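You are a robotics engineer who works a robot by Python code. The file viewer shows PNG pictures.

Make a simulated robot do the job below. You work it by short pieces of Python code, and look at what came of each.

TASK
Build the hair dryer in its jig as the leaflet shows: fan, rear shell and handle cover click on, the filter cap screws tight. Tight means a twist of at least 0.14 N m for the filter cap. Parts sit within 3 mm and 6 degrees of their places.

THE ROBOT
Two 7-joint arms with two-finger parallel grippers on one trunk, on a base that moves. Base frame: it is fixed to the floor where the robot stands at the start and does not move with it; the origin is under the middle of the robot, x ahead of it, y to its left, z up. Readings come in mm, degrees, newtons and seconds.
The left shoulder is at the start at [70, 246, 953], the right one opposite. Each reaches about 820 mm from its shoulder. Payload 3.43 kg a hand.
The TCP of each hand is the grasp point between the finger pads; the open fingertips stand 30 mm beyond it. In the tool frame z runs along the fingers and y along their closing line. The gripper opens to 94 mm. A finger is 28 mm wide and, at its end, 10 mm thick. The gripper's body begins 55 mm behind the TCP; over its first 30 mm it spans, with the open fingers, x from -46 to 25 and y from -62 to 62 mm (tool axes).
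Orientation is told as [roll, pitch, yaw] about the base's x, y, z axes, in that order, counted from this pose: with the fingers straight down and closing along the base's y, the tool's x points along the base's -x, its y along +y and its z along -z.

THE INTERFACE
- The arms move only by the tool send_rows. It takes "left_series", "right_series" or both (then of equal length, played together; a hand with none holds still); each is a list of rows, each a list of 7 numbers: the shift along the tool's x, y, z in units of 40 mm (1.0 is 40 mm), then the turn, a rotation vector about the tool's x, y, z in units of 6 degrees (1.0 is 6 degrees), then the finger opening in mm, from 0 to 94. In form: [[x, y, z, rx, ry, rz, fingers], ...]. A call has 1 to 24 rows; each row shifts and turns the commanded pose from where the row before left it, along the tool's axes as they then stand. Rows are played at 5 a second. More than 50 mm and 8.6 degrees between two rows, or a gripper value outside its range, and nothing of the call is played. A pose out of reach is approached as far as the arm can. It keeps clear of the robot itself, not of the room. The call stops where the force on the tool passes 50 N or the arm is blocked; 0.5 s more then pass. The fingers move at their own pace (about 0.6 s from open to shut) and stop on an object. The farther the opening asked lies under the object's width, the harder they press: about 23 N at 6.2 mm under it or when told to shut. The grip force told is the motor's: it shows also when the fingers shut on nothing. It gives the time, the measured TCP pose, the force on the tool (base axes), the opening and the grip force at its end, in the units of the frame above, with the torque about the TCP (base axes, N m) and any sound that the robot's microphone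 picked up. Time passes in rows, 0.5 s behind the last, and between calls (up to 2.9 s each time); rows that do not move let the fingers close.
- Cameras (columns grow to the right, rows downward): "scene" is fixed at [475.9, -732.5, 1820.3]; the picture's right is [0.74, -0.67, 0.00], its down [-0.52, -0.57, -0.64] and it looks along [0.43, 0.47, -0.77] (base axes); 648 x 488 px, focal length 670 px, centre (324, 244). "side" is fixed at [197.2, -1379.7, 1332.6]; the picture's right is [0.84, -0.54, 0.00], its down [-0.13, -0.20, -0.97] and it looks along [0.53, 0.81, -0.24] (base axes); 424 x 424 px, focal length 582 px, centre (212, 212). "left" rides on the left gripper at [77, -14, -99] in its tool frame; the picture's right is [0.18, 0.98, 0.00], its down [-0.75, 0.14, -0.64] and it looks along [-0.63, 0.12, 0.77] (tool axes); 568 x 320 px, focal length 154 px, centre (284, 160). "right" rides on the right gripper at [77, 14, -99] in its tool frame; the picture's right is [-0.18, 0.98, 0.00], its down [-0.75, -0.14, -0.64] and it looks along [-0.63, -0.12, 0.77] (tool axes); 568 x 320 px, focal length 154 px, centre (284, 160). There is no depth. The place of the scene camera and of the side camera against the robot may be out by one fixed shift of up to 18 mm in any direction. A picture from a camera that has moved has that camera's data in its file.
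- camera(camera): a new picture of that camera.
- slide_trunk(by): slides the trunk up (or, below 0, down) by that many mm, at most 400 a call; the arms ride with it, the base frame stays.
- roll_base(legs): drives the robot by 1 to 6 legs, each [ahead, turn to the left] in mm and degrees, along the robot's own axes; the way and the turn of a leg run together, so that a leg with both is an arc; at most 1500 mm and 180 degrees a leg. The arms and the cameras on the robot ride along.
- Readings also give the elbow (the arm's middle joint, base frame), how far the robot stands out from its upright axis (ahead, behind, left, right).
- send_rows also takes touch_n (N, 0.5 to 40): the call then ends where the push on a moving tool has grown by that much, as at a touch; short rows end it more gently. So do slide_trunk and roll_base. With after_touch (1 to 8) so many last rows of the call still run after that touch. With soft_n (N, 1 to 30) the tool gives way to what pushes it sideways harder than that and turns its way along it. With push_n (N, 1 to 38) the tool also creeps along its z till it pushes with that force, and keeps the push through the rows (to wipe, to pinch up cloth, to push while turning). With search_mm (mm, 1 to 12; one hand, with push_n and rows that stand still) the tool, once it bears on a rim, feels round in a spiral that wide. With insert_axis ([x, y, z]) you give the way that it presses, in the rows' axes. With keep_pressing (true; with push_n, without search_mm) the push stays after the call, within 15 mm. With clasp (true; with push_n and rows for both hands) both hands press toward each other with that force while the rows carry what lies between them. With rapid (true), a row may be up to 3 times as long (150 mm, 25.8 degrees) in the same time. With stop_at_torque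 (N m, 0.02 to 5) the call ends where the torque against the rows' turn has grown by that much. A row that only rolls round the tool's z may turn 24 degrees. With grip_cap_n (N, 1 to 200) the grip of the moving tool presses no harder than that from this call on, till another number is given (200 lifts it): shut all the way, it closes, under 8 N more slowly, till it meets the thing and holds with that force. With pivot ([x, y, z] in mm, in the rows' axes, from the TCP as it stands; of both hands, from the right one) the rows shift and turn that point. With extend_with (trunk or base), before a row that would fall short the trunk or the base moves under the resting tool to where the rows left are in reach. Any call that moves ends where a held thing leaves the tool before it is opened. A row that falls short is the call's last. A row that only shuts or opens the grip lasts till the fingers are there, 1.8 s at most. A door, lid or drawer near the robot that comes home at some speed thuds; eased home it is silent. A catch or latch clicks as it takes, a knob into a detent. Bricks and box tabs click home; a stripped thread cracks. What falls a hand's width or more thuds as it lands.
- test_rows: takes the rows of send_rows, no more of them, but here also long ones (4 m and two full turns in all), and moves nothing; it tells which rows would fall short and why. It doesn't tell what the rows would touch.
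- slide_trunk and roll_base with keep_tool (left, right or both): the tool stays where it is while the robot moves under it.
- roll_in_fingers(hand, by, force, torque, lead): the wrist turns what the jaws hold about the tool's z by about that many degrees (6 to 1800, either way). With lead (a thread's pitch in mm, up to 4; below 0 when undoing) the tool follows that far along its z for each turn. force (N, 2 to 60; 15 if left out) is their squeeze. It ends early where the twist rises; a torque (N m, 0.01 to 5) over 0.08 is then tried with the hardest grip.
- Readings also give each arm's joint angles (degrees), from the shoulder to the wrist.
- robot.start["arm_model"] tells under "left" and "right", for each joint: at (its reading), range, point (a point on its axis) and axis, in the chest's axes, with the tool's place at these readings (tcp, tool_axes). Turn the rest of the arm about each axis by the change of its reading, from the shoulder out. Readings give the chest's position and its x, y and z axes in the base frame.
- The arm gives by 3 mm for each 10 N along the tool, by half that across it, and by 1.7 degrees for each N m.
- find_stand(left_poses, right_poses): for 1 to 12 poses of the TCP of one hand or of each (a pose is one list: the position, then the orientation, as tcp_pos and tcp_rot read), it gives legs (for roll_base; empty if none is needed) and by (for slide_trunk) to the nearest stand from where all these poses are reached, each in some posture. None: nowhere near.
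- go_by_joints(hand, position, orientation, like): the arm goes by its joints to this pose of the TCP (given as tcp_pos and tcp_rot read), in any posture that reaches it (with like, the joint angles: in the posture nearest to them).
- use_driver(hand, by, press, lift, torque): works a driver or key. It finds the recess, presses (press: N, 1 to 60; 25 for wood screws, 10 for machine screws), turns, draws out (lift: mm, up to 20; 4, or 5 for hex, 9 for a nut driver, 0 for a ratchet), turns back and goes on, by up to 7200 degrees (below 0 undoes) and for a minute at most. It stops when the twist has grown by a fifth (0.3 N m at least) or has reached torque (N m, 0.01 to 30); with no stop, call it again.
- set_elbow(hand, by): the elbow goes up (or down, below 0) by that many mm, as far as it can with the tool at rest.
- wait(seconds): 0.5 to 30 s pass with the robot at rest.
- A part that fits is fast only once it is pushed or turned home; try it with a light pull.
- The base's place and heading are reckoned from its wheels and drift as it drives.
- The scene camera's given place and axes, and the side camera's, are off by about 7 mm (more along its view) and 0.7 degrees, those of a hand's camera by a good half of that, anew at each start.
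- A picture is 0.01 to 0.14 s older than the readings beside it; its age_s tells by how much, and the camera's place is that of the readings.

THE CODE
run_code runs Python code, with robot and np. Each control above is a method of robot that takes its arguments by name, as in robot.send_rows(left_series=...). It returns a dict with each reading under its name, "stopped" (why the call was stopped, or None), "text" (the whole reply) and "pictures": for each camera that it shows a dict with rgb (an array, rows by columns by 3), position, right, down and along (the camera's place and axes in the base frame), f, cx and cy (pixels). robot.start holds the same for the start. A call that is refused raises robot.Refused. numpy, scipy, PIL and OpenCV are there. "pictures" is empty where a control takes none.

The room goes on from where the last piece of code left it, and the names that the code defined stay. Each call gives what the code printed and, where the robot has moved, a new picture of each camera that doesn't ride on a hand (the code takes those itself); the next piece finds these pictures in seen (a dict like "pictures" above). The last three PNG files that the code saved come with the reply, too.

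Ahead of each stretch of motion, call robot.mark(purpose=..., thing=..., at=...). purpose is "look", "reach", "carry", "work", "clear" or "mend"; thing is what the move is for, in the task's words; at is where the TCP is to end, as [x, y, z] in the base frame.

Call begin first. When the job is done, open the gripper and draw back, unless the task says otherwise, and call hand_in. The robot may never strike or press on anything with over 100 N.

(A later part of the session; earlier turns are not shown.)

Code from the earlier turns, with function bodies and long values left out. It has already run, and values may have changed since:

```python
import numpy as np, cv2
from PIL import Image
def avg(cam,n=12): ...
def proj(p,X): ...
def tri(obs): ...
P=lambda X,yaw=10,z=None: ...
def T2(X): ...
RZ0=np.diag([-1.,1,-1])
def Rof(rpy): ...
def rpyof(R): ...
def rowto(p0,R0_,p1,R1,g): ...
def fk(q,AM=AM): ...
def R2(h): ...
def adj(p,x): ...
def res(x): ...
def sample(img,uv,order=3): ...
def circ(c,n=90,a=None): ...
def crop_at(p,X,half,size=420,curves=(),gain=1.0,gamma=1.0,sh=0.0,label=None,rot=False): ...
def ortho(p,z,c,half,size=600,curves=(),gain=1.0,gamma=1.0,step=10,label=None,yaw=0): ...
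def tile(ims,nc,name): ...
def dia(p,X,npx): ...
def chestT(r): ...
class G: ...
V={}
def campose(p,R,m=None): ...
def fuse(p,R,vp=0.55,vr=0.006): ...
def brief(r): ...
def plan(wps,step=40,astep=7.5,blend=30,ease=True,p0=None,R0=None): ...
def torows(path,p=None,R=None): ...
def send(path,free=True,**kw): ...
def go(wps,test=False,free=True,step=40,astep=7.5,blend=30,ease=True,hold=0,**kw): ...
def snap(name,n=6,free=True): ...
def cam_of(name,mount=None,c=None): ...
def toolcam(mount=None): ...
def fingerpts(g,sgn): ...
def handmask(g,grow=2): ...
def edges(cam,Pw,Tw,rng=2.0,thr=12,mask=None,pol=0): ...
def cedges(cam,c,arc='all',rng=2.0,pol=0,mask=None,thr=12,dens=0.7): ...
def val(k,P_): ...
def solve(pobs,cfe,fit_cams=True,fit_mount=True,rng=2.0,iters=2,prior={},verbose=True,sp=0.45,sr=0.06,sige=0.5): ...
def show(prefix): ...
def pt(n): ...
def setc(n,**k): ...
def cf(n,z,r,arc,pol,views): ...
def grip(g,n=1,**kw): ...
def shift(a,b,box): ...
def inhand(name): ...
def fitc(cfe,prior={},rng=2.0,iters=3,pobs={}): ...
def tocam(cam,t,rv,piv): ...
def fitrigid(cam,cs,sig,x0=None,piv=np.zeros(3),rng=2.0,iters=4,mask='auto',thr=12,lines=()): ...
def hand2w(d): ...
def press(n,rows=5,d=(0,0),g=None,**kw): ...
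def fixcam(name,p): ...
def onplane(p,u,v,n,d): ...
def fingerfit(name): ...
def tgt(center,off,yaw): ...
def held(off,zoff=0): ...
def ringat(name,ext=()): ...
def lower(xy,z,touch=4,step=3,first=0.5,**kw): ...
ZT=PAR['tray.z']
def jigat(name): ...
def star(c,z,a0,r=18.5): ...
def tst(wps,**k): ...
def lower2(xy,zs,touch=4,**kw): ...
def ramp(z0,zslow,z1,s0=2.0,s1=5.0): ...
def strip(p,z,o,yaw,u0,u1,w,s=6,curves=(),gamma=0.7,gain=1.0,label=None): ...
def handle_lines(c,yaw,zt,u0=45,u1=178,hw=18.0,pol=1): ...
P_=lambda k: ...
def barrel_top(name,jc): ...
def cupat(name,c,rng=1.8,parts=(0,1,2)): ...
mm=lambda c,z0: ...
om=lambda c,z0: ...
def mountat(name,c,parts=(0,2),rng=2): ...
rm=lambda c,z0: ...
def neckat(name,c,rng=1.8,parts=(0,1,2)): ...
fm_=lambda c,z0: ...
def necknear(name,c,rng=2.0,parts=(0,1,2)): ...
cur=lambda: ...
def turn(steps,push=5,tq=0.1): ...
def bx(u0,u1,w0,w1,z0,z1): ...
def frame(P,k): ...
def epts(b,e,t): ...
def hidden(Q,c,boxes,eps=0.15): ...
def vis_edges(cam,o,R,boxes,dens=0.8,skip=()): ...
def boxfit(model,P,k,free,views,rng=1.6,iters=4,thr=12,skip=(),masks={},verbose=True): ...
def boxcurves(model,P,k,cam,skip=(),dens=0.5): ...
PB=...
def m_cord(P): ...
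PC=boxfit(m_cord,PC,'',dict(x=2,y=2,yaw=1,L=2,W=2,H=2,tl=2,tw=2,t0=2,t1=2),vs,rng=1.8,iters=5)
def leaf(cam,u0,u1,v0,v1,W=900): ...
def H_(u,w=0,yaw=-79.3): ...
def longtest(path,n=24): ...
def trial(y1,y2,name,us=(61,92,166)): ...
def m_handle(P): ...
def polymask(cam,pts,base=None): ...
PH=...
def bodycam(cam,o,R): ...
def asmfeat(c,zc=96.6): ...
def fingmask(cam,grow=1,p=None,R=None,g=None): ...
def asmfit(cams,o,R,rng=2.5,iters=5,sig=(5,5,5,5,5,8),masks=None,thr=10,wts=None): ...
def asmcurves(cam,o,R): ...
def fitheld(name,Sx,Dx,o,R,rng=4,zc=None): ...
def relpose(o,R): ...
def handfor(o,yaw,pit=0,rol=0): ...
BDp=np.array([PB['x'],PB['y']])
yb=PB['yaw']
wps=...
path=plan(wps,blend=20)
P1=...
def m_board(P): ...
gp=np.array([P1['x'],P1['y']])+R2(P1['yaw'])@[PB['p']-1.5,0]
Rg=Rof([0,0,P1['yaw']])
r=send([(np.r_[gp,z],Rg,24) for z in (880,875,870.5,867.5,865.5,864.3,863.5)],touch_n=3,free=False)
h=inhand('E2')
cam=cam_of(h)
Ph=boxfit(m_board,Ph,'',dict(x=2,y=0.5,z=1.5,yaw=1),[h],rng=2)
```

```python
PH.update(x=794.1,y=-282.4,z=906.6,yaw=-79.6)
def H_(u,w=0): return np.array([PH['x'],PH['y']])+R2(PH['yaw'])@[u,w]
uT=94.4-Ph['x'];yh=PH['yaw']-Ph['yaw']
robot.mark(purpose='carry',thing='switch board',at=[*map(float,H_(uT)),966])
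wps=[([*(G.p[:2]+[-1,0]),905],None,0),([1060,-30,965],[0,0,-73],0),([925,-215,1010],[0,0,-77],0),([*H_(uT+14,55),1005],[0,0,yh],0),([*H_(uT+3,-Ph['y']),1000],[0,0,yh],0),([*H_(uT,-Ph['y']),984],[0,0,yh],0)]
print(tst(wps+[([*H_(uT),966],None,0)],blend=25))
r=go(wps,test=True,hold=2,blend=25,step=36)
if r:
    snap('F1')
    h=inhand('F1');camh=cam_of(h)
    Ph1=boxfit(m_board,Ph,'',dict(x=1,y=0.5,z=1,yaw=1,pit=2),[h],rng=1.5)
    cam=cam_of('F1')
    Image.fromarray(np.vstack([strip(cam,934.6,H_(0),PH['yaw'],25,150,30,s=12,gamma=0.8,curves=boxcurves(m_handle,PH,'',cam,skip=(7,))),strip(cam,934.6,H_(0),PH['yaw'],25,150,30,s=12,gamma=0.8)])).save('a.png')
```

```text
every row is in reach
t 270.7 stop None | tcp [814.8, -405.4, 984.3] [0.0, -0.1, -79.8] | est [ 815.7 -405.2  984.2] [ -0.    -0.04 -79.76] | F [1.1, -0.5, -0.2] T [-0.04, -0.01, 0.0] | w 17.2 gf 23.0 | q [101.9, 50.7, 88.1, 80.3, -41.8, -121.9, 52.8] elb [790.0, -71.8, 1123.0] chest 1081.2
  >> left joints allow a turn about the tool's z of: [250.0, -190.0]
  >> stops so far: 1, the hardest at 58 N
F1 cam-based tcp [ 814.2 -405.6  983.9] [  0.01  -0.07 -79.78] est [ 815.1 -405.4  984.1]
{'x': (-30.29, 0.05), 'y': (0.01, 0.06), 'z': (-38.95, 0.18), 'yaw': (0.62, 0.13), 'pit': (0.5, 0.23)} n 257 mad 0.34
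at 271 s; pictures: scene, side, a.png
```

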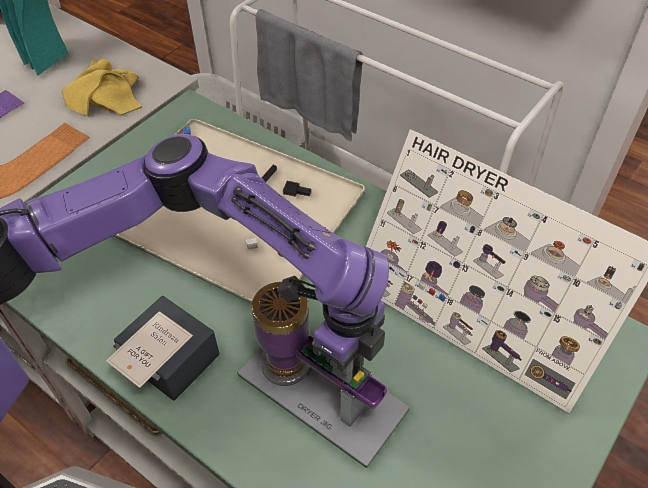

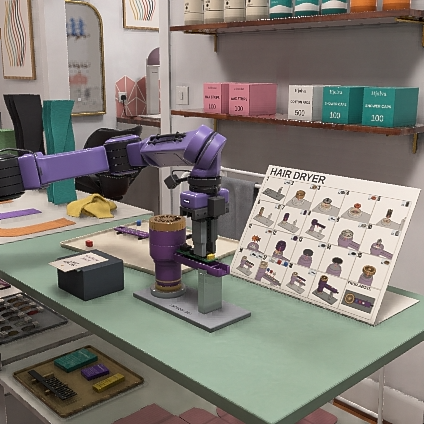

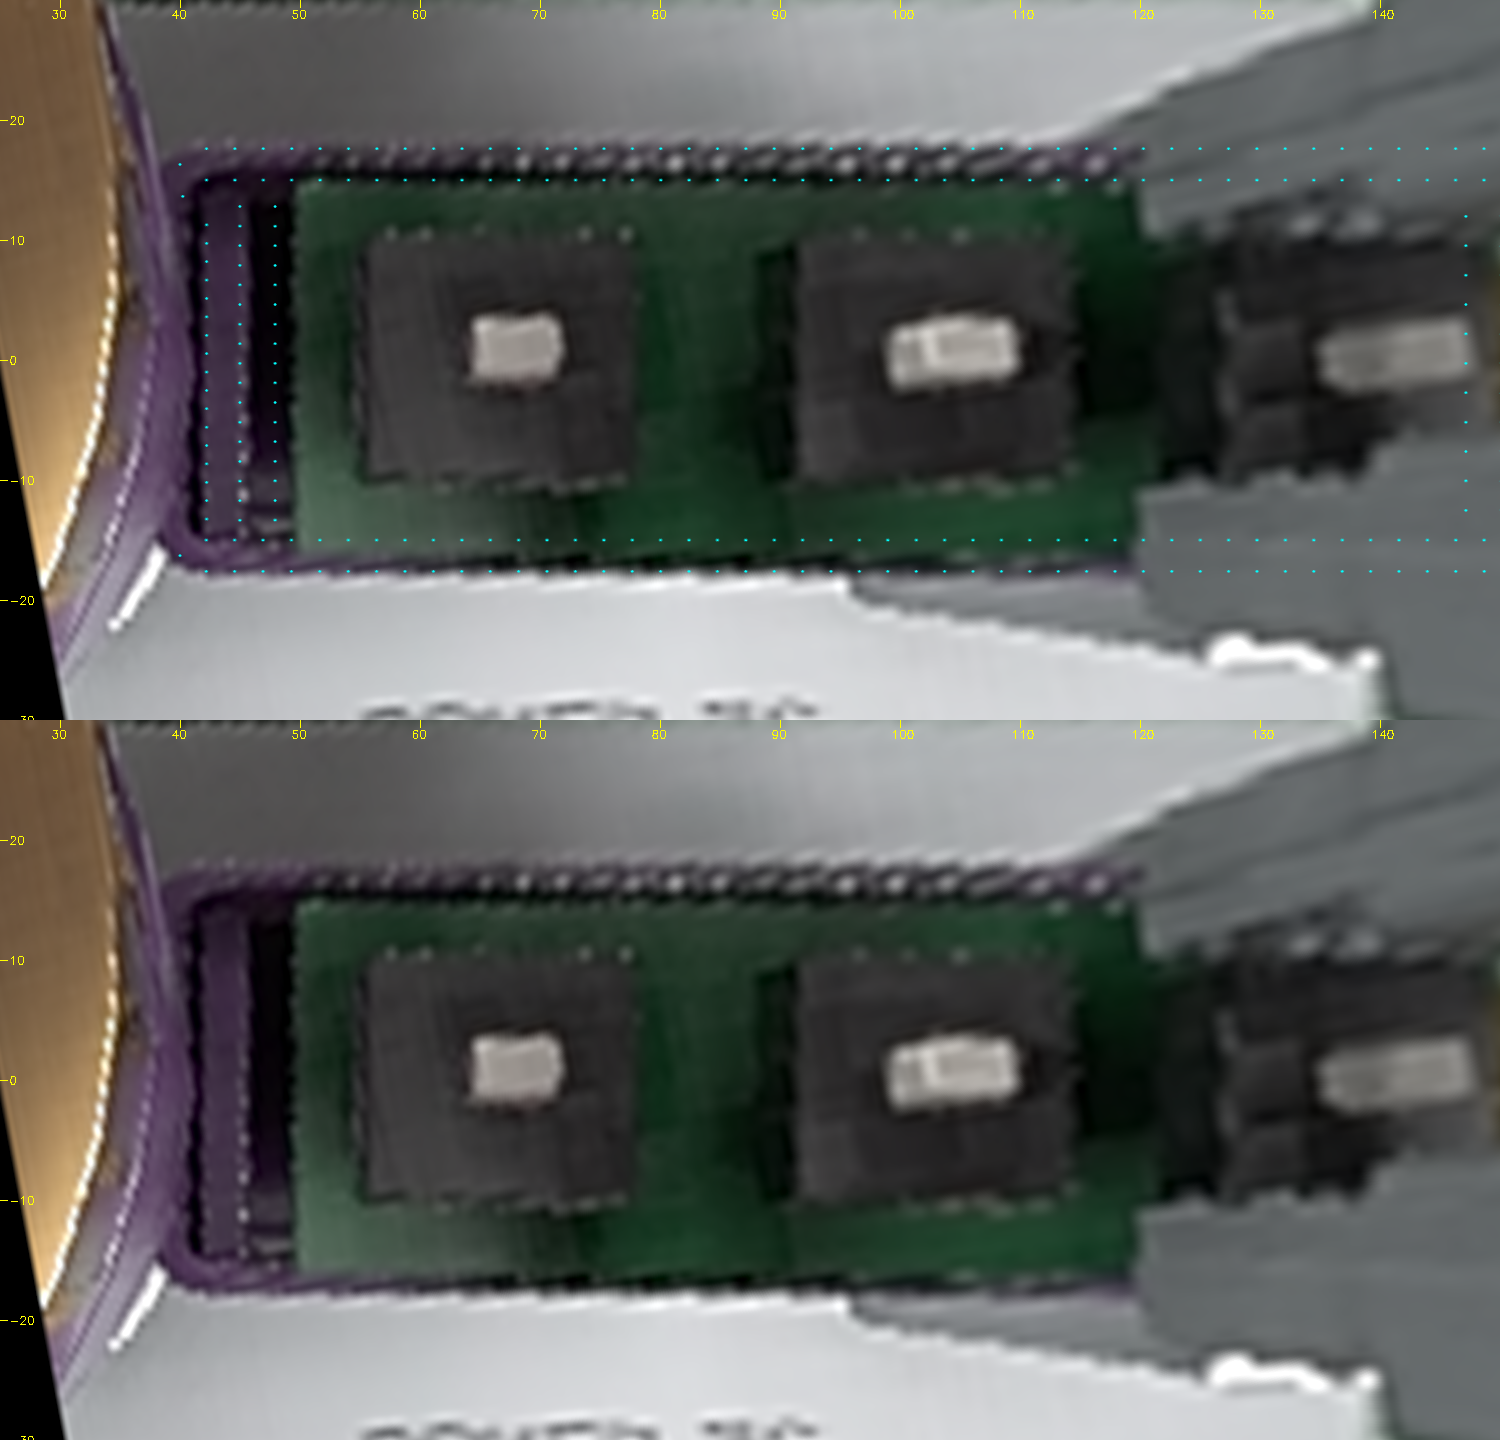

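```python
Pt=boxfit(m_board,dict(Ph),'',dict(x=1,y=0.5,z=1,yaw=1,bl=1,bw=1,W=1,u0=1,u1=1.5,sl=1,sw=1,bh=0.5),['hE2'],rng=1.3)
Pu=boxfit(m_board,dict(P1),'',dict(x=1,y=1,z=1,yaw=1,bl=1,bw=1,W=1,u0=1,u1=1.5,sl=1,sw=1,bh=0.5),['E1'],rng=1.3)
Ph1=boxfit(m_board,Pt,'',dict(x=1,y=0.5,z=0.5,yaw=1,pit=1),['hF1'],rng=1.2,skip=(0,7))
def prof(cam,z,o,yaw,us,ws,along):
    eu=np.r_[R2(yaw)@[1,0],0];ew=np.r_[R2(yaw)@[0,1],0];Pw=np.r_[o,z]+us[:,None,None]*eu+ws[None,:,None]*ew
    m=proj(cam,Pw).astype(np.float32)-0.5;im=cv2.remap(np.asarray(cam['rgb'],np.float32),m[...,0],m[...,1],cv2.INTER_CUBIC)
    return im.mean(1) if along=='u' else im.mean(0)
def peaks(x,p,n=8,thr=4):
    d=np.linalg.norm(np.gradient(p,x,axis=0),axis=1)/np.sqrt(3);sg=np.sign(np.gradient(p.sum(1)))
    i=[k for k in range(1,len(x)-1) if d[k]>d[k-1] and d[k]>=d[k+1] and d[k]>thr];i=sorted(sorted(i,key=lambda k:-d[k])[:n])
    return [(round(float(x[k]),1),int(sg[k]*d[k])) for k in i]
cam=cam_of('F1');o=H_(0);ya=PH['yaw']
us=np.arange(36,56,0.1);print('rib plane',peaks(us,prof(cam,931,o,ya,us,np.arange(-8,8,0.5),'u')))
print('pcb plane',peaks(us,prof(cam,947.2,o,ya,us,np.arange(-8,8,0.5),'u')))
ws=np.arange(-23,23,0.1)
for u0_,u1_ in((50,70),(75,94),(96,113)):
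    print(u0_,'wall',peaks(ws,prof(cam,934.6,o,ya,np.arange(u0_,u1_,0.5),ws,'w'),n=7))
    print(u0_,'pcb',peaks(ws,prof(cam,947.2,o,ya,np.arange(u0_,u1_,0.5),ws,'w'),n=7))
def inH(p): return R2(-PH['yaw'])@(np.asarray(p)[:2]-H_(0))
for P_ in(Pt,Ph1):
    for u in(P_['u0'],0,P_['u1']):
        q=G.p+G.R@RZ0@(np.r_[np.array([P_['x'],P_['y']])+R2(P_['yaw'])@[u,0],P_['z']]);print(inH(q).round(2),round(q[2],1),end=' | ')
    print()
```

```text
{'x': (-30.32, 0.1), 'y': (-0.46, 0.05), 'z': (-39.61, 0.29), 'yaw': (0.12, 0.1), 'bl': (20.13, 0.13), 'bw': (17.78, 0.15), 'W': (28.35, 0.12), 'u0': (-45.37, 0.11), 'u1': (54.41, 0.66), 'sl': (6.25, 0.32), 'sw': (4.11, 0.17), 'bh': (11.94, 0.28)} n 298 mad 0.17
{'x': (1110.01, 0.06), 'y': (58.02, 0.09), 'z': (825.85, 0.3), 'yaw': (-71.44, 0.08), 'bl': (20.17, 0.13), 'bw': (17.75, 0.14), 'W': (27.92, 0.11), 'u0': (-45.21, 0.11), 'u1': (54.32, 0.4), 'sl': (6.36, 0.29), 'sw': (4.04, 0.16), 'bh': (12.18, 0.3)} n 325 mad 0.17
{'x': (-30.57, 0.17), 'y': (-0.16, 0.07), 'z': (-39.23, 0.33), 'yaw': (0.21, 0.16), 'pit': (0.76, 0.41)} n 132 mad 0.34
rib plane [(37.8, -16), (40.8, -60), (41.8, 58), (44.8, 27), (45.7, -72), (49.5, 42), (54.6, 20), (55.3, -17)]
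pcb plane [(36.3, 24), (41.2, -63), (42.1, 63), (44.8, 27), (45.6, -77), (49.0, 46), (53.5, 21), (54.9, 30)]
50 wall [(-19.0, 30), (-17.9, -164), (-16.5, 24), (3.4, -34), (14.9, -38), (16.0, 49), (17.7, 27)]
50 pcb [(-18.5, 31), (-17.5, -179), (-16.2, 27), (2.1, -45), (12.6, -42), (13.6, 56), (15.3, 33)]
75 wall [(-19.3, 35), (-18.0, -180), (-16.3, 21), (14.8, -33), (15.9, 69), (16.9, -32), (17.9, 75)]
75 pcb [(-18.7, 40), (-17.5, -186), (-15.9, 24), (12.5, -33), (13.6, 77), (14.5, -34), (15.4, 89)]
96 wall [(-22.0, -40), (-21.7, -40), (-18.1, -84), (-1.4, 46), (3.2, -58), (15.8, 59), (17.9, 111)]
96 pcb [(-20.9, -42), (-17.6, -84), (-2.3, 42), (-2.1, 41), (2.0, -55), (13.5, 52), (15.4, 98)]
[49.11 -1.85] 944.4 | [94.48 -1.89] 944.4 | [148.89  -1.93] 944.5 | 
[48.86 -1.61] 944.8 | [94.23 -1.58] 944.8 | [148.64  -1.54] 944.9 |
at 271 s; pictures: none, as the robot has not moved
```

```python
PB.update(bl=20.1,bw=17.8,W=28.3,u0=-45.3,u1=54.4,sl=6.3,sw=4.1,bh=12.0)
xy=G.p[:2]+R2(PH['yaw'])@[-2.5,1.65]
Rg=G.R.copy()
r=send([(np.r_[xy,z],Rg,0) for z in (982.5,979.5,977,975,973.5,972,970.5,969,967.8,966.8)],touch_n=2.5,free=False)
snap('F2',free=False)
cam=cam_of('F2')
Ph2=boxfit(m_board,Pt,'',dict(x=1,y=0.5,z=0.5,yaw=1,pit=1),[inhand('F2')],rng=1.2,skip=(0,7))
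S4=fixcam('S',avg('scene',8));D4=fixcam('D',avg('side',8))
Image.fromarray(strip(cam,931,H_(0),PH['yaw'],25,150,30,s=12,gamma=0.7)).save('a.png')
tile([crop_at(S4,[*H_(115),935],80,700,gamma=0.6),crop_at(D4,[*H_(115),935],80,700,gamma=0.6)],2,'b.png')
```

```text
t 272.2 stop stopped in row 5 (left hand): the force on the tool changed by as much as was asked; the commanded pose now lies on the row's line, as far along as the tool got | tcp [816.0, -402.8, 978.2] [0.1, -0.1, -80.0] | est [ 816.  -402.8  978.2] [  0.1  -0.1 -80. ] | F [-0.2, -0.2, 0.2] T [-0.01, -0.02, 0.01] | w 17.2 gf 22.9 | q [101.5, 51.3, 87.8, 80.8, -42.7, -120.8, 52.0] elb [790.7, -71.5, 1120.1] chest 1081.1
  >> left joints allow a turn about the tool's z of: [250.0, -190.0]
  >> stops so far: 1, the hardest at 58 N
  >> stopped in row 5 (left hand): the force on the tool changed by as much as was asked; the commanded pose now lies on the row's line, as far along as the tool got
F2 cam-based tcp [ 818.8 -403.7  978.5] [  0.03  -0.14 -79.85] est [ 816.  -402.8  978.2]
{'x': (-30.82, 0.17), 'y': (-0.24, 0.08), 'z': (-39.17, 0.32), 'yaw': (0.31, 0.16), 'pit': (1.52, 0.44)} n 129 mad 0.39
at 272 s; pictures: scene, side, a.png, b.png
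```

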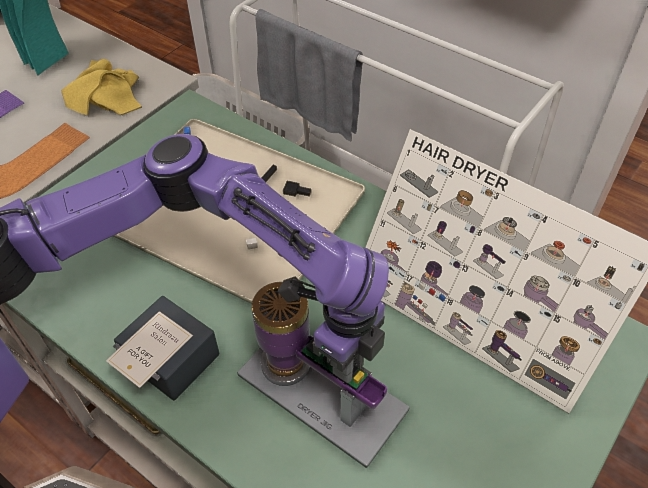

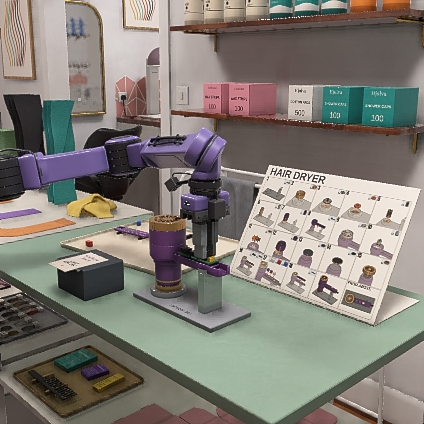

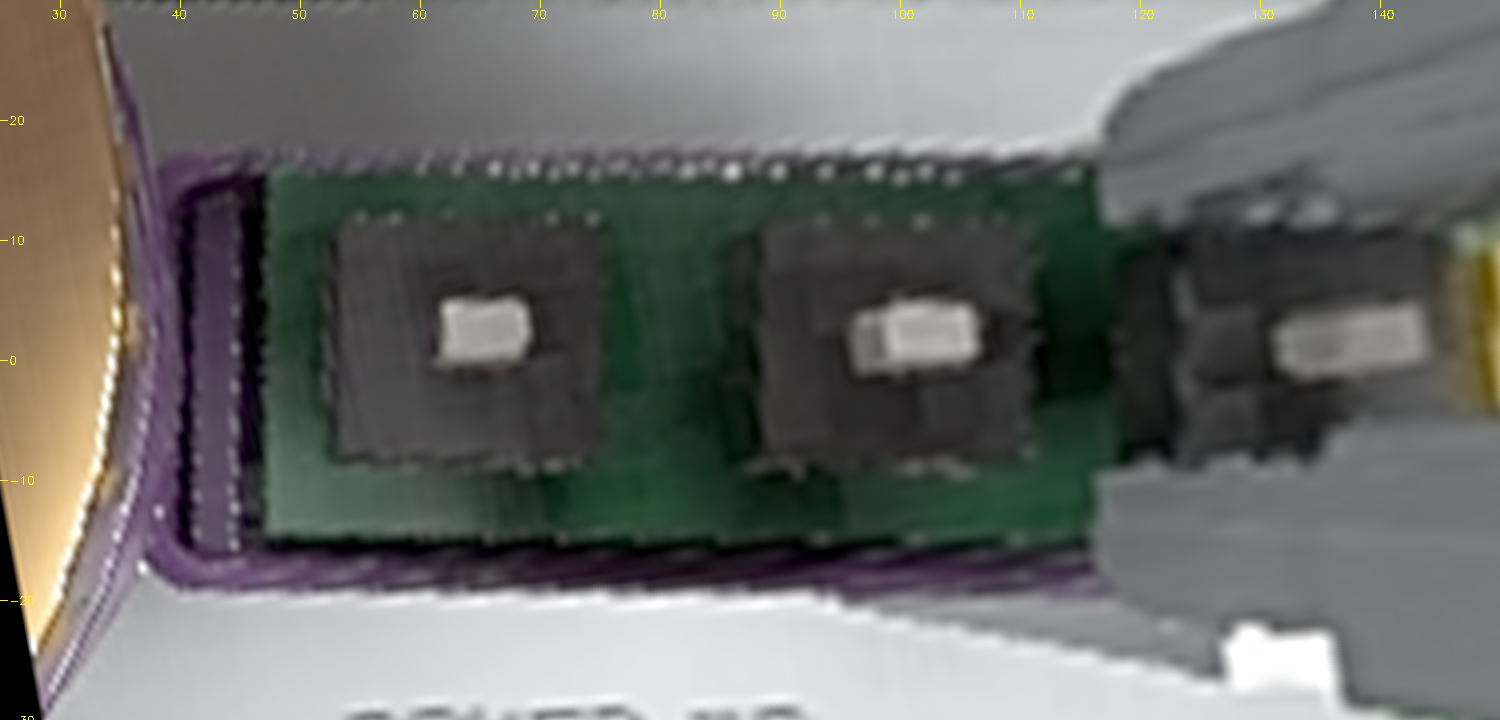

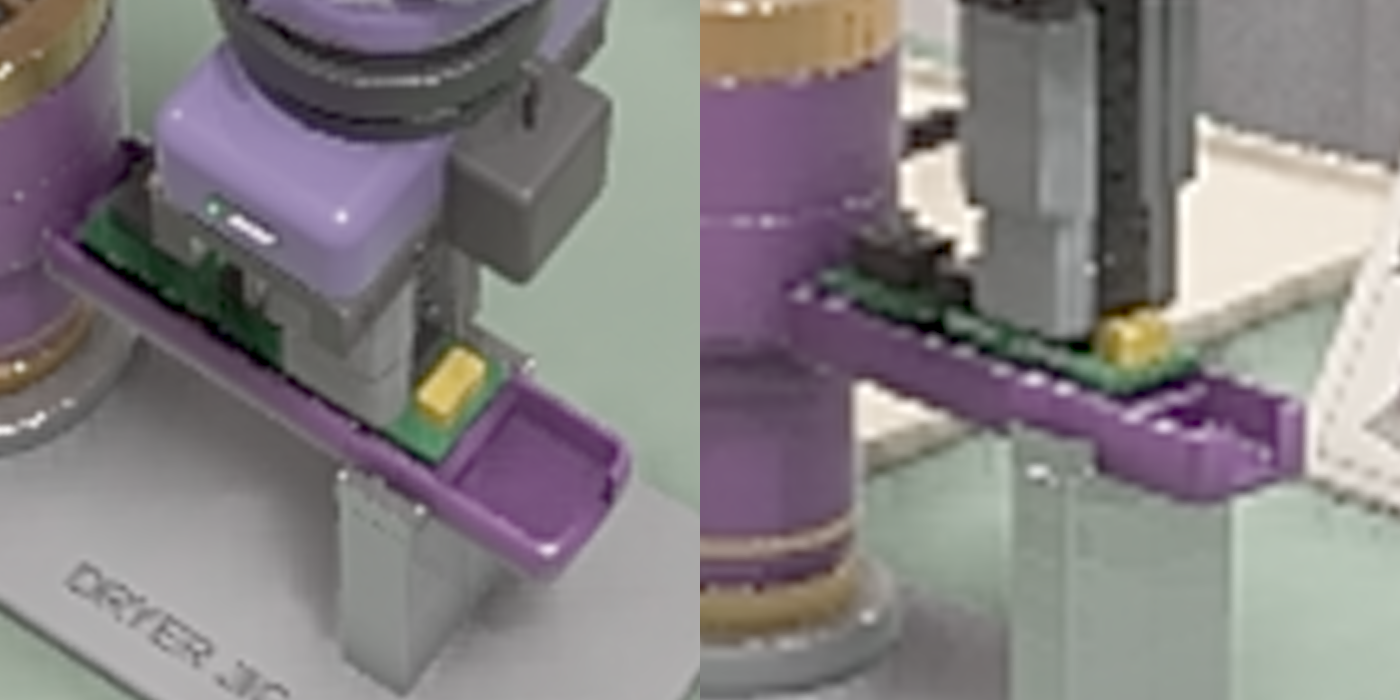

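```python
o=H_(0);ya=PH['yaw'];ws=np.arange(-23,23,0.1);us=np.arange(36,56,0.1)
for n in('F1','F2'):
    cam=cam_of(n);zb_=V[n]['tcp'][0][2]-39.3+2.5
    print(n,'cam',inH(cam['position']).round(1),cam['position'][2].round(1),'tcp',inH(V[n]['tcp'][0]).round(2),'pcb top',round(zb_,1))
    for u0_,u1_ in((50,70),(75,92)):
        print('  wall@938',peaks(ws,prof(cam,938,o,ya,np.arange(u0_,u1_,0.5),ws,'w'),n=7))
        print('  pcb',peaks(ws,prof(cam,zb_,o,ya,np.arange(u0_,u1_,0.5),ws,'w'),n=7))
    print('  rib',peaks(us,prof(cam,932,o,ya,us,np.arange(-8,8,0.5),'u')))
    print('  end',peaks(us,prof(cam,zb_,o,ya,us,np.arange(-8,8,0.5),'u')))
Image.fromarray(np.vstack([strip(cam_of(n),938,H_(0),PH['yaw'],25,150,24,s=12,gamma=0.55) for n in('F1','F2')])).save('a.png')
```

```text
F1 cam [ 44.7 -12.3] 1087.6 tcp [124.77  -1.51] pcb top 947.3
  wall@938 [(-18.9, 29), (-17.8, -169), (-16.5, 25), (3.1, -37), (14.3, -40), (15.4, 50), (17.0, 28)]
  pcb [(-18.6, 31), (-17.4, -180), (-16.2, 27), (2.2, -44), (12.6, -42), (13.6, 56), (15.2, 32)]
  wall@938 [(-19.1, 35), (-17.9, -183), (-16.2, 23), (14.2, -34), (15.3, 70), (16.3, -31), (17.3, 77)]
  pcb [(-18.7, 44), (-17.5, -199), (-15.9, 27), (12.5, -36), (13.6, 76), (14.5, -36), (15.4, 87)]
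  rib [(37.9, -16), (40.8, -61), (41.9, 58), (44.8, 27), (45.7, -73), (49.5, 42), (54.5, 20), (55.3, -17)]
  end [(36.3, 24), (41.2, -64), (42.1, 62), (44.8, 26), (45.6, -77), (49.0, 47), (53.5, 21), (54.9, 30)]
F2 cam [ 42.1 -10.8] 1081.7 tcp [122.38  -0.19] pcb top 941.4
  wall@938 [(-20.1, 35), (-19.0, -189), (-16.3, -26), (-14.5, 59), (-0.5, 24), (4.0, -45), (14.2, 33)]
  pcb [(-19.9, 37), (-18.8, -194), (-16.3, -27), (-14.4, 60), (-1.0, 24), (3.8, -45), (13.6, 34)]
  wall@938 [(-20.4, 38), (-19.1, -189), (-17.4, -10), (-14.8, 27), (14.1, 56), (15.0, -27), (16.0, 65)]
  pcb [(-20.2, 34), (-18.9, -192), (-17.1, -11), (-14.7, 27), (13.5, 53), (14.4, -26), (15.4, 71)]
  rib [(38.0, -32), (40.0, -69), (41.2, 65), (44.1, 30), (44.9, -82), (47.0, 48), (52.5, -18), (53.3, 31)]
  end [(36.1, 52), (38.2, -32), (40.1, -71), (41.2, 67), (44.0, 31), (44.7, -84), (46.7, 50), (52.6, 33)]
at 272 s; pictures: a.png
```

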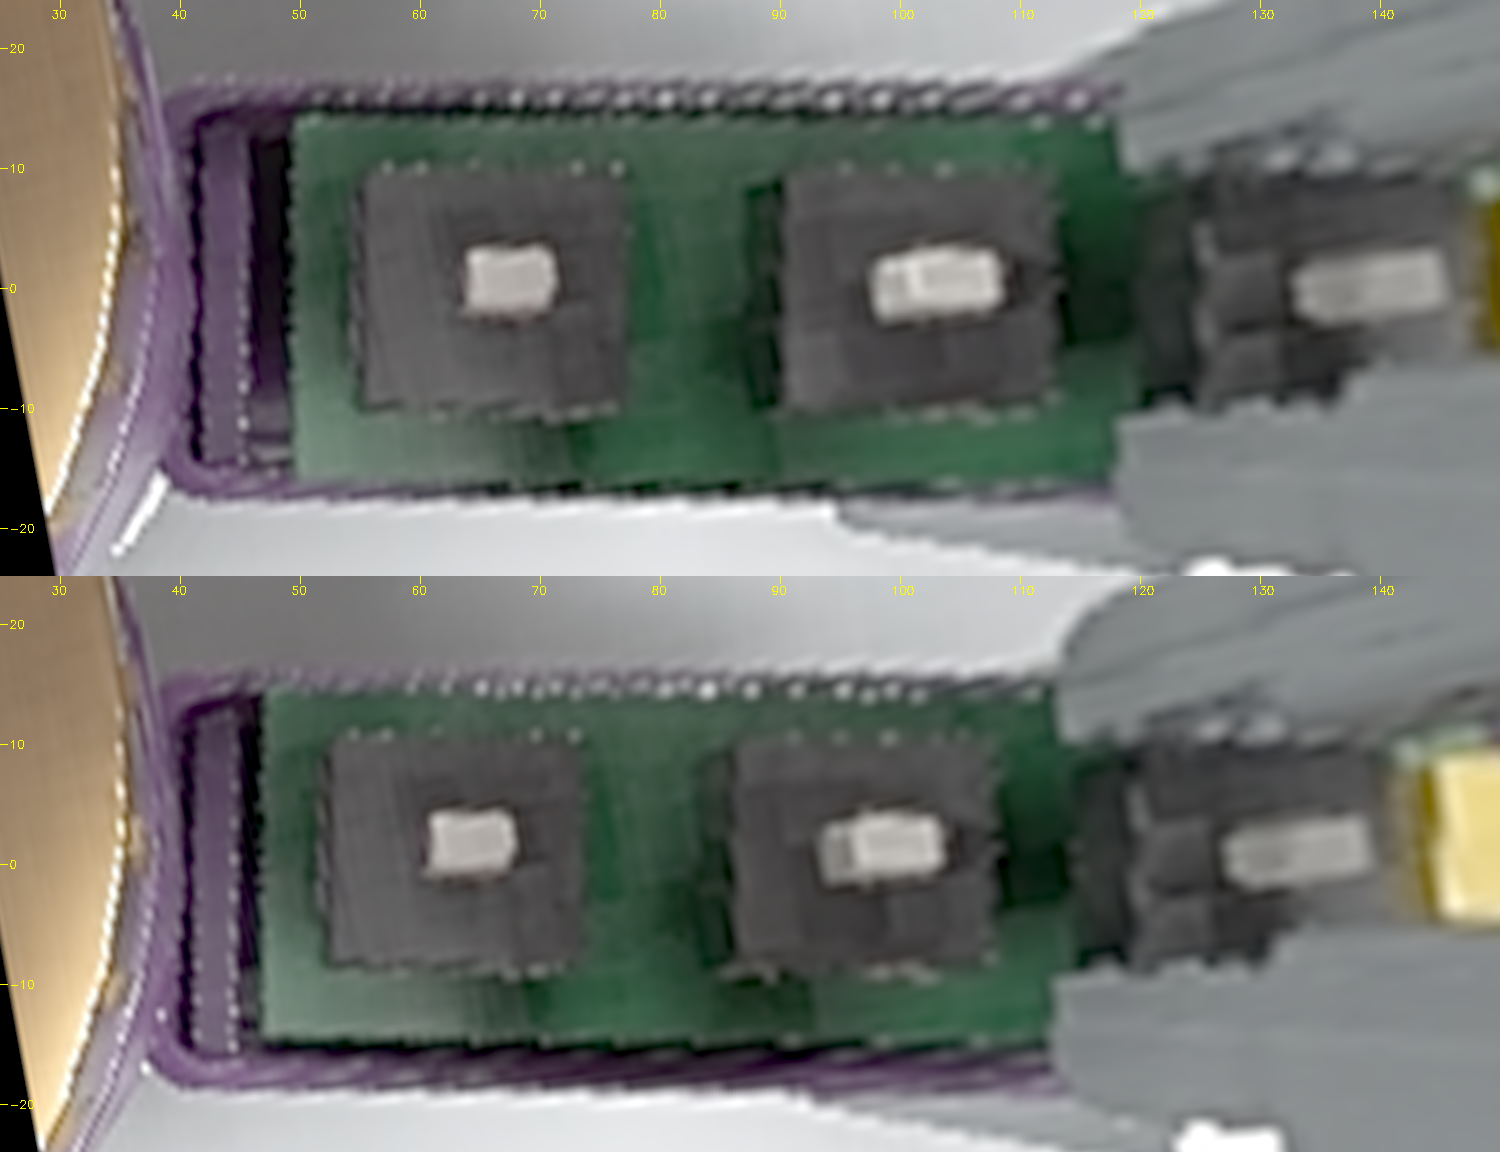

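```python
xy=G.p[:2]+R2(PH['yaw'])@[-0.9,-0.95]
Rg=G.R.copy()
r=send([(np.r_[xy,z],Rg,0) for z in (978.7,978.4,977,975.5,974,972.5,971.3,970.3,969.5)],touch_n=2.5,free=False)
snap('F3',free=False)
def chk(n,zpcb=None):
    cam=cam_of(n);zb_=V[n]['tcp'][0][2]-39.3+2.5 if zpcb is None else zpcb
    print(n,'cam',inH(cam['position']).round(1),cam['position'][2].round(1),'tcp',inH(V[n]['tcp'][0]).round(2),'pcb top',round(zb_,1))
    for u0_,u1_ in((50,70),(75,92)):
        print('  wall@938',peaks(ws,prof(cam,938,o,ya,np.arange(u0_,u1_,0.5),ws,'w'),n=7))
        print('  pcb',peaks(ws,prof(cam,zb_,o,ya,np.arange(u0_,u1_,0.5),ws,'w'),n=7))
    print('  rib',peaks(us,prof(cam,932,o,ya,us,np.arange(-8,8,0.5),'u')))
chk('F3')
S4=fixcam('S',avg('scene',8));D4=fixcam('D',avg('side',8))
Image.fromarray(strip(cam_of('F3'),933,H_(0),PH['yaw'],25,150,24,s=12,gamma=0.55)).save('a.png')
tile([crop_at(S4,[*H_(115),935],80,700,gamma=0.6),crop_at(D4,[*H_(115),935],80,700,gamma=0.6)],2,'b.png')
```

```text
t 274.2 stop None | tcp [816.2, -401.4, 969.4] [0.0, 0.0, -79.8] | est [ 814.9 -402.1  969.5] [  0.1  -0.1 -80. ] | F [0.3, 0.2, -0.4] T [-0.05, -0.02, 0.0] | w 17.2 gf 23.0 | q [100.8, 51.9, 87.4, 81.9, -43.8, -119.2, 51.5] elb [793.6, -67.1, 1115.1] chest 1081.2
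  >> left joints allow a turn about the tool's z of: [250.0, -130.0]
  >> stops so far: 1, the hardest at 58 N
F3 cam-based tcp [ 816.1 -400.8  969.3] [ -0.05  -0.07 -79.77] est [ 814.9 -402.1  969.5]
F3 cam [ 41.2 -11.8] 1073.0 tcp [121.48  -1.14] pcb top 932.7
  wall@938 [(-18.9, -194), (-17.9, 44), (-16.1, -56), (-14.9, 37), (2.2, -44), (8.7, -36), (14.5, 61)]
  pcb [(-20.2, 35), (-19.1, -185), (-18.2, 40), (-16.3, -56), (-15.1, 39), (2.8, -44), (15.5, 55)]
  wall@938 [(-20.2, 36), (-18.9, -194), (-17.9, 31), (-17.0, -39), (14.3, 92), (15.3, -54), (16.3, 87)]
  pcb [(-20.5, 37), (-19.3, -199), (-18.3, 32), (-17.2, -39), (15.3, 86), (16.4, -48), (17.4, 78)]
  rib [(36.7, -82), (37.5, 30), (38.6, -29), (40.7, -79), (42.0, 70), (45.6, -52), (46.3, 35), (51.7, 31)]
at 274 s; pictures: scene, side, a.png, b.png
```

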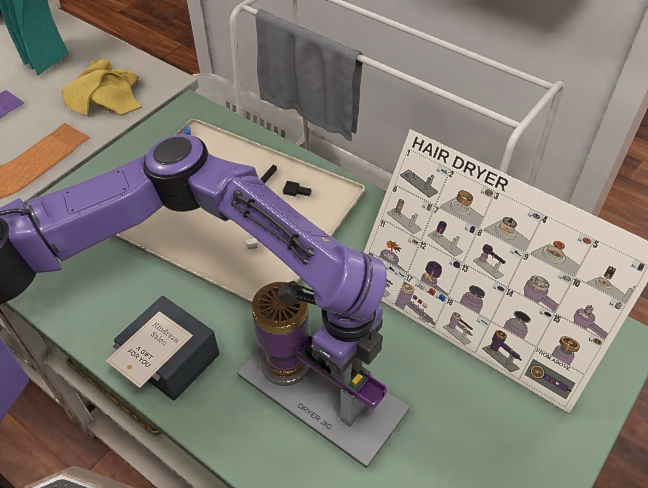

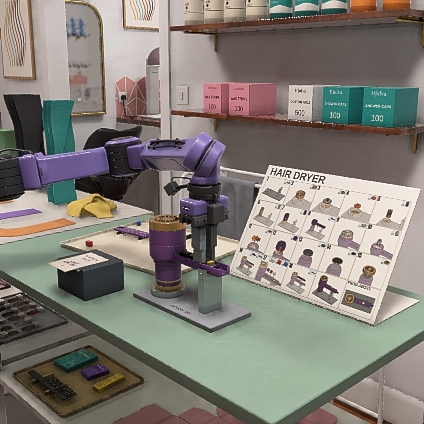

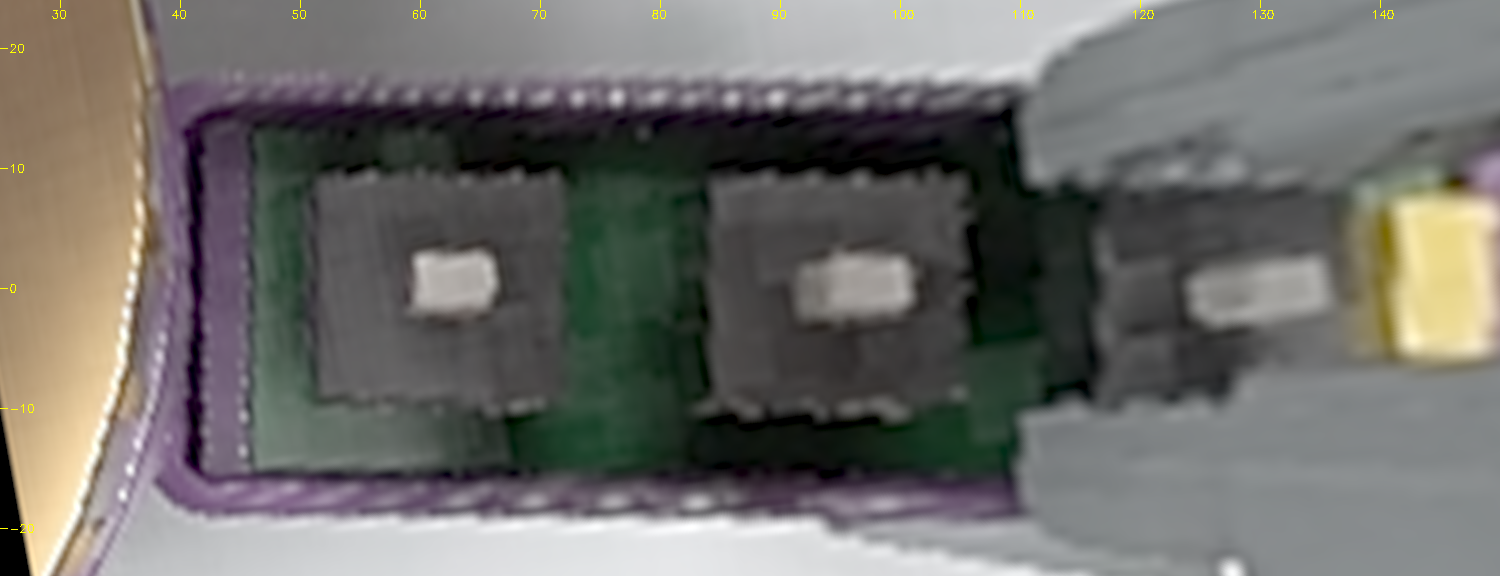

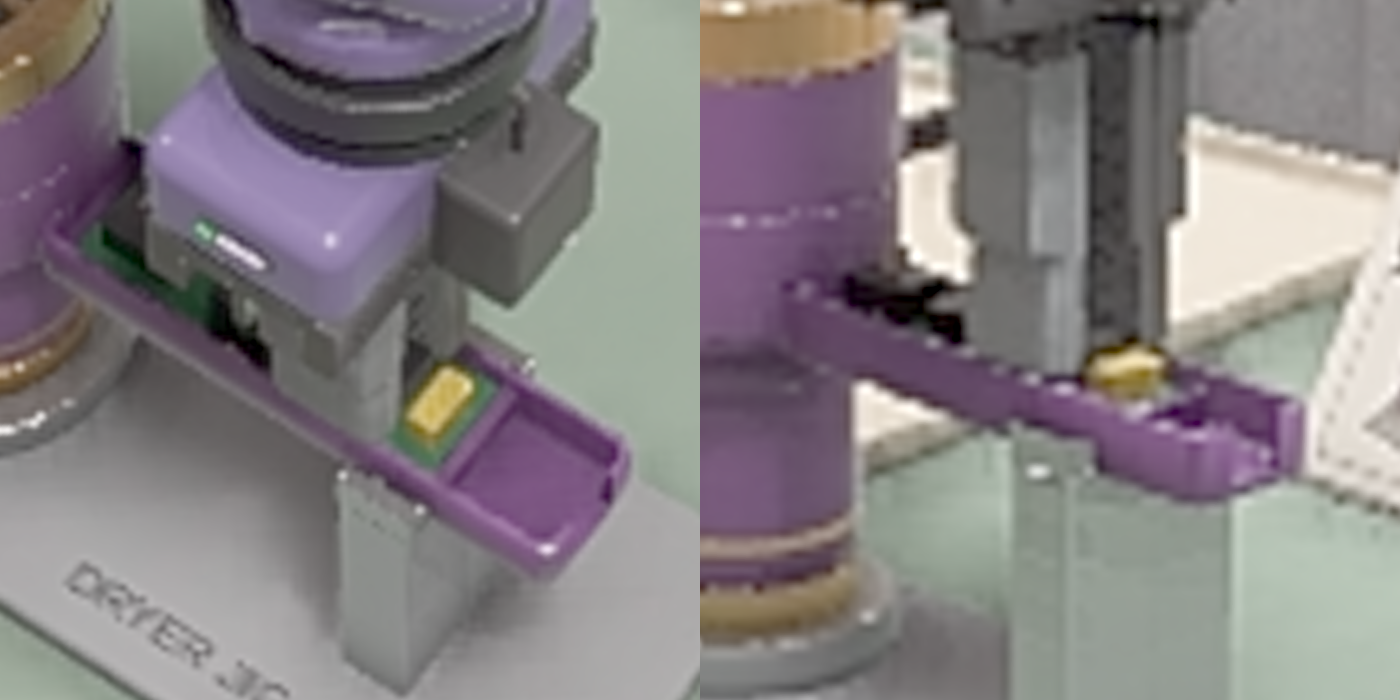

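```python
xy=G.p[:2]+R2(PH['yaw'])@[0.4,0]
r=send([(np.r_[xy,z],Rg,0) for z in (968.7,967.7,966.7,965.7)],touch_n=2.5,free=False)
robot.mark(purpose='clear',thing='switch board',at=[float(v) for v in G.p])
send([(G.p.copy(),G.R.copy(),26)]*2,free=False)
snap('F4',free=False)
cam=cam_of('F4')
Pw_=dict(PB);c=H_(91.5,-1.2);Pw_.update(x=c[0],y=c[1],z=922,yaw=PH['yaw'],pit=0,rol=0)
Pw_=boxfit(m_board,Pw_,'',dict(x=1.5,y=1.5,z=4,yaw=1,pit=3),['F4'],rng=2.2,iters=6,skip=(0,7))
print(inH([Pw_['x'],Pw_['y']]))
S4=fixcam('S',avg('scene',8));D4=fixcam('D',avg('side',8))
Image.fromarray(strip(cam_of('F4'),933,H_(0),PH['yaw'],25,150,24,s=12,gamma=0.55,curves=boxcurves(m_board,Pw_,'',cam,skip=(0,)))).save('a.png')
tile([crop_at(S4,[*H_(115),935],80,700,gamma=0.6),crop_at(D4,[*H_(115),935],80,700,gamma=0.6)],2,'b.png')
```

```text
t 275.7 stop stopped in row 4 (left hand): the force on the tool changed by as much as was asked; the commanded pose now lies on the row's line, as far along as the tool got | tcp [815.0, -400.9, 968.8] [0.0, -0.1, -79.8] | est [ 815.  -400.9  968.8] [  0.   -0.1 -79.8] | F [0.2, -0.1, 0.6] T [-0.02, -0.01, 0.0] | w 17.2 gf 23.4 | q [100.8, 51.9, 87.2, 81.9, -43.9, -118.9, 51.4] elb [793.6, -67.1, 1115.1] chest 1081.1
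  >> left joints allow a turn about the tool's z of: [250.0, -190.0]
  >> stops so far: 1, the hardest at 58 N
  >> stopped in row 4 (left hand): the force on the tool changed by as much as was asked; the commanded pose now lies on the row's line, as far along as the tool got
t 276.4 stop None | tcp [814.5, -401.4, 968.9] [0.0, -0.1, -79.8] | est [ 815.  -400.9  968.8] [  0.   -0.1 -79.8] | F [-0.3, 0.4, 0.8] T [-0.01, 0.03, 0.02] | w 25.9 gf 0.0 | q [100.8, 51.8, 87.1, 81.8, -43.9, -118.9, 51.4] elb [792.5, -70.4, 1116.1] chest 1081.2
  >> left joints allow a turn about the tool's z of: [250.0, -190.0]
  >> stops so far: 1, the hardest at 58 N
F4 cam-based tcp [ 815.1 -402.5  967.4] [  0.07  -0.04 -79.77] est [ 815.  -400.9  968.8]
{'x': (810.1, 0.08), 'y': (-371.54, 0.19), 'z': (923.05, 0.37), 'yaw': (-80.01, 0.12), 'pit': (0.22, 0.54)} n 189 mad 0.24
[90.56 -0.36]
at 276 s; pictures: scene, side, a.png, b.png
```

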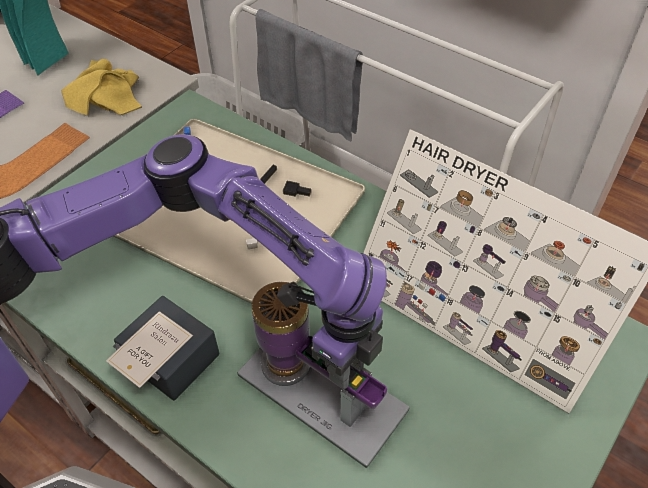

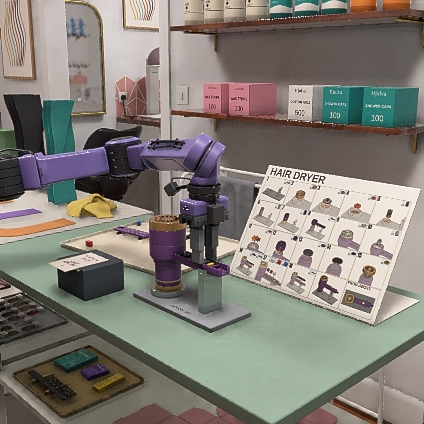

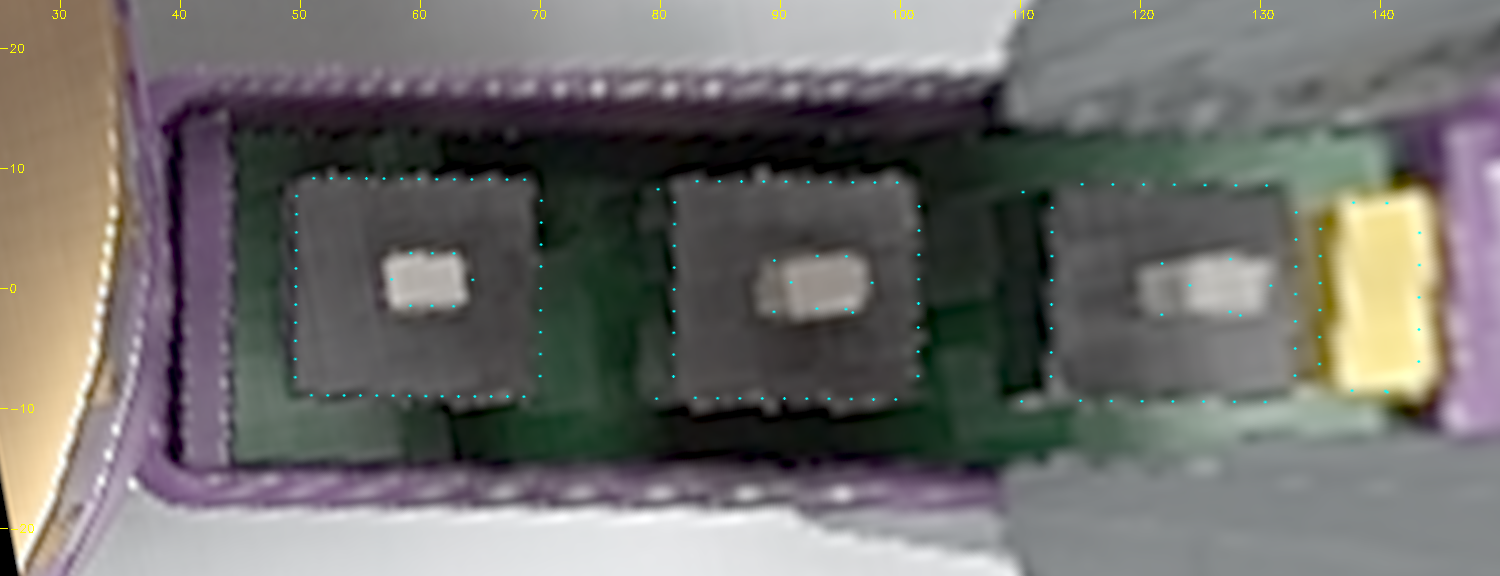

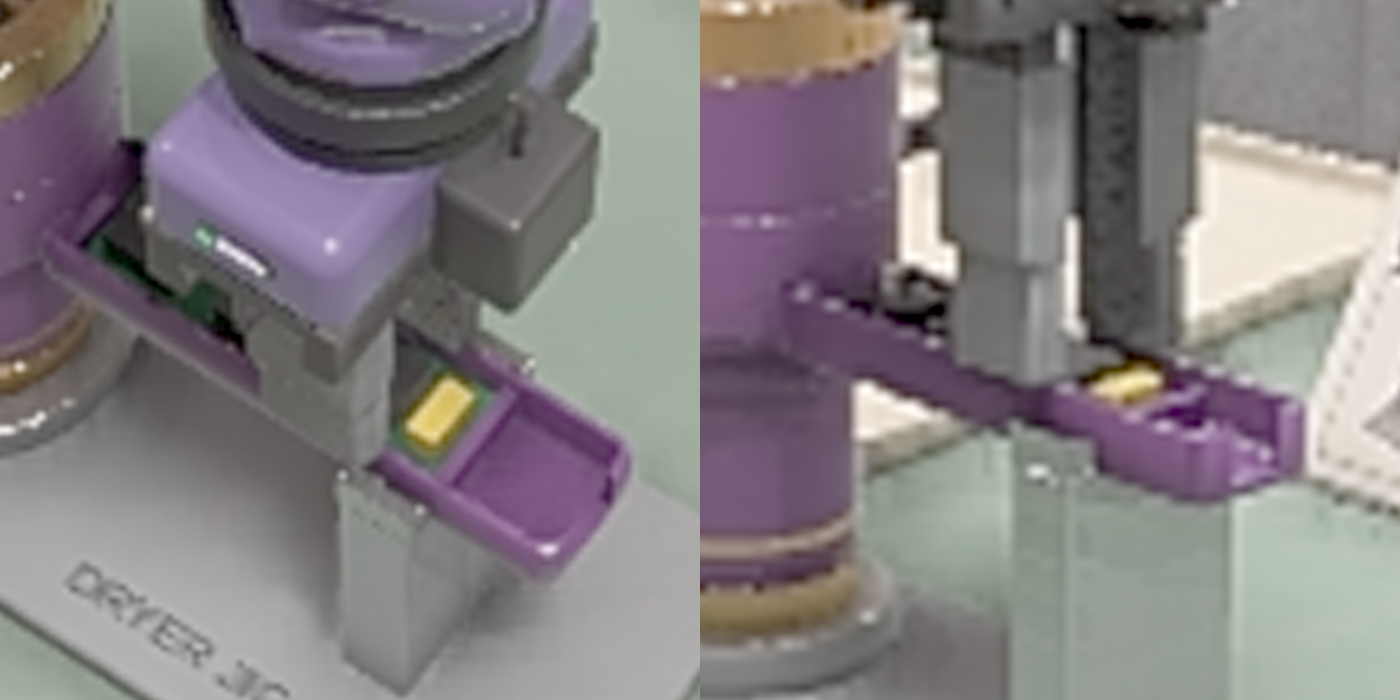

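```python
PC0=dict(PC)
tile([ortho(cam_of(n),835,[1062,12],50,600,label=n,gamma=0.8) for n in('E1','E2')]+[ortho(S4,835,[1062,12],50,600,gamma=0.8)],3,'a.png')
```

```text
at 276 s; pictures: a.png
```

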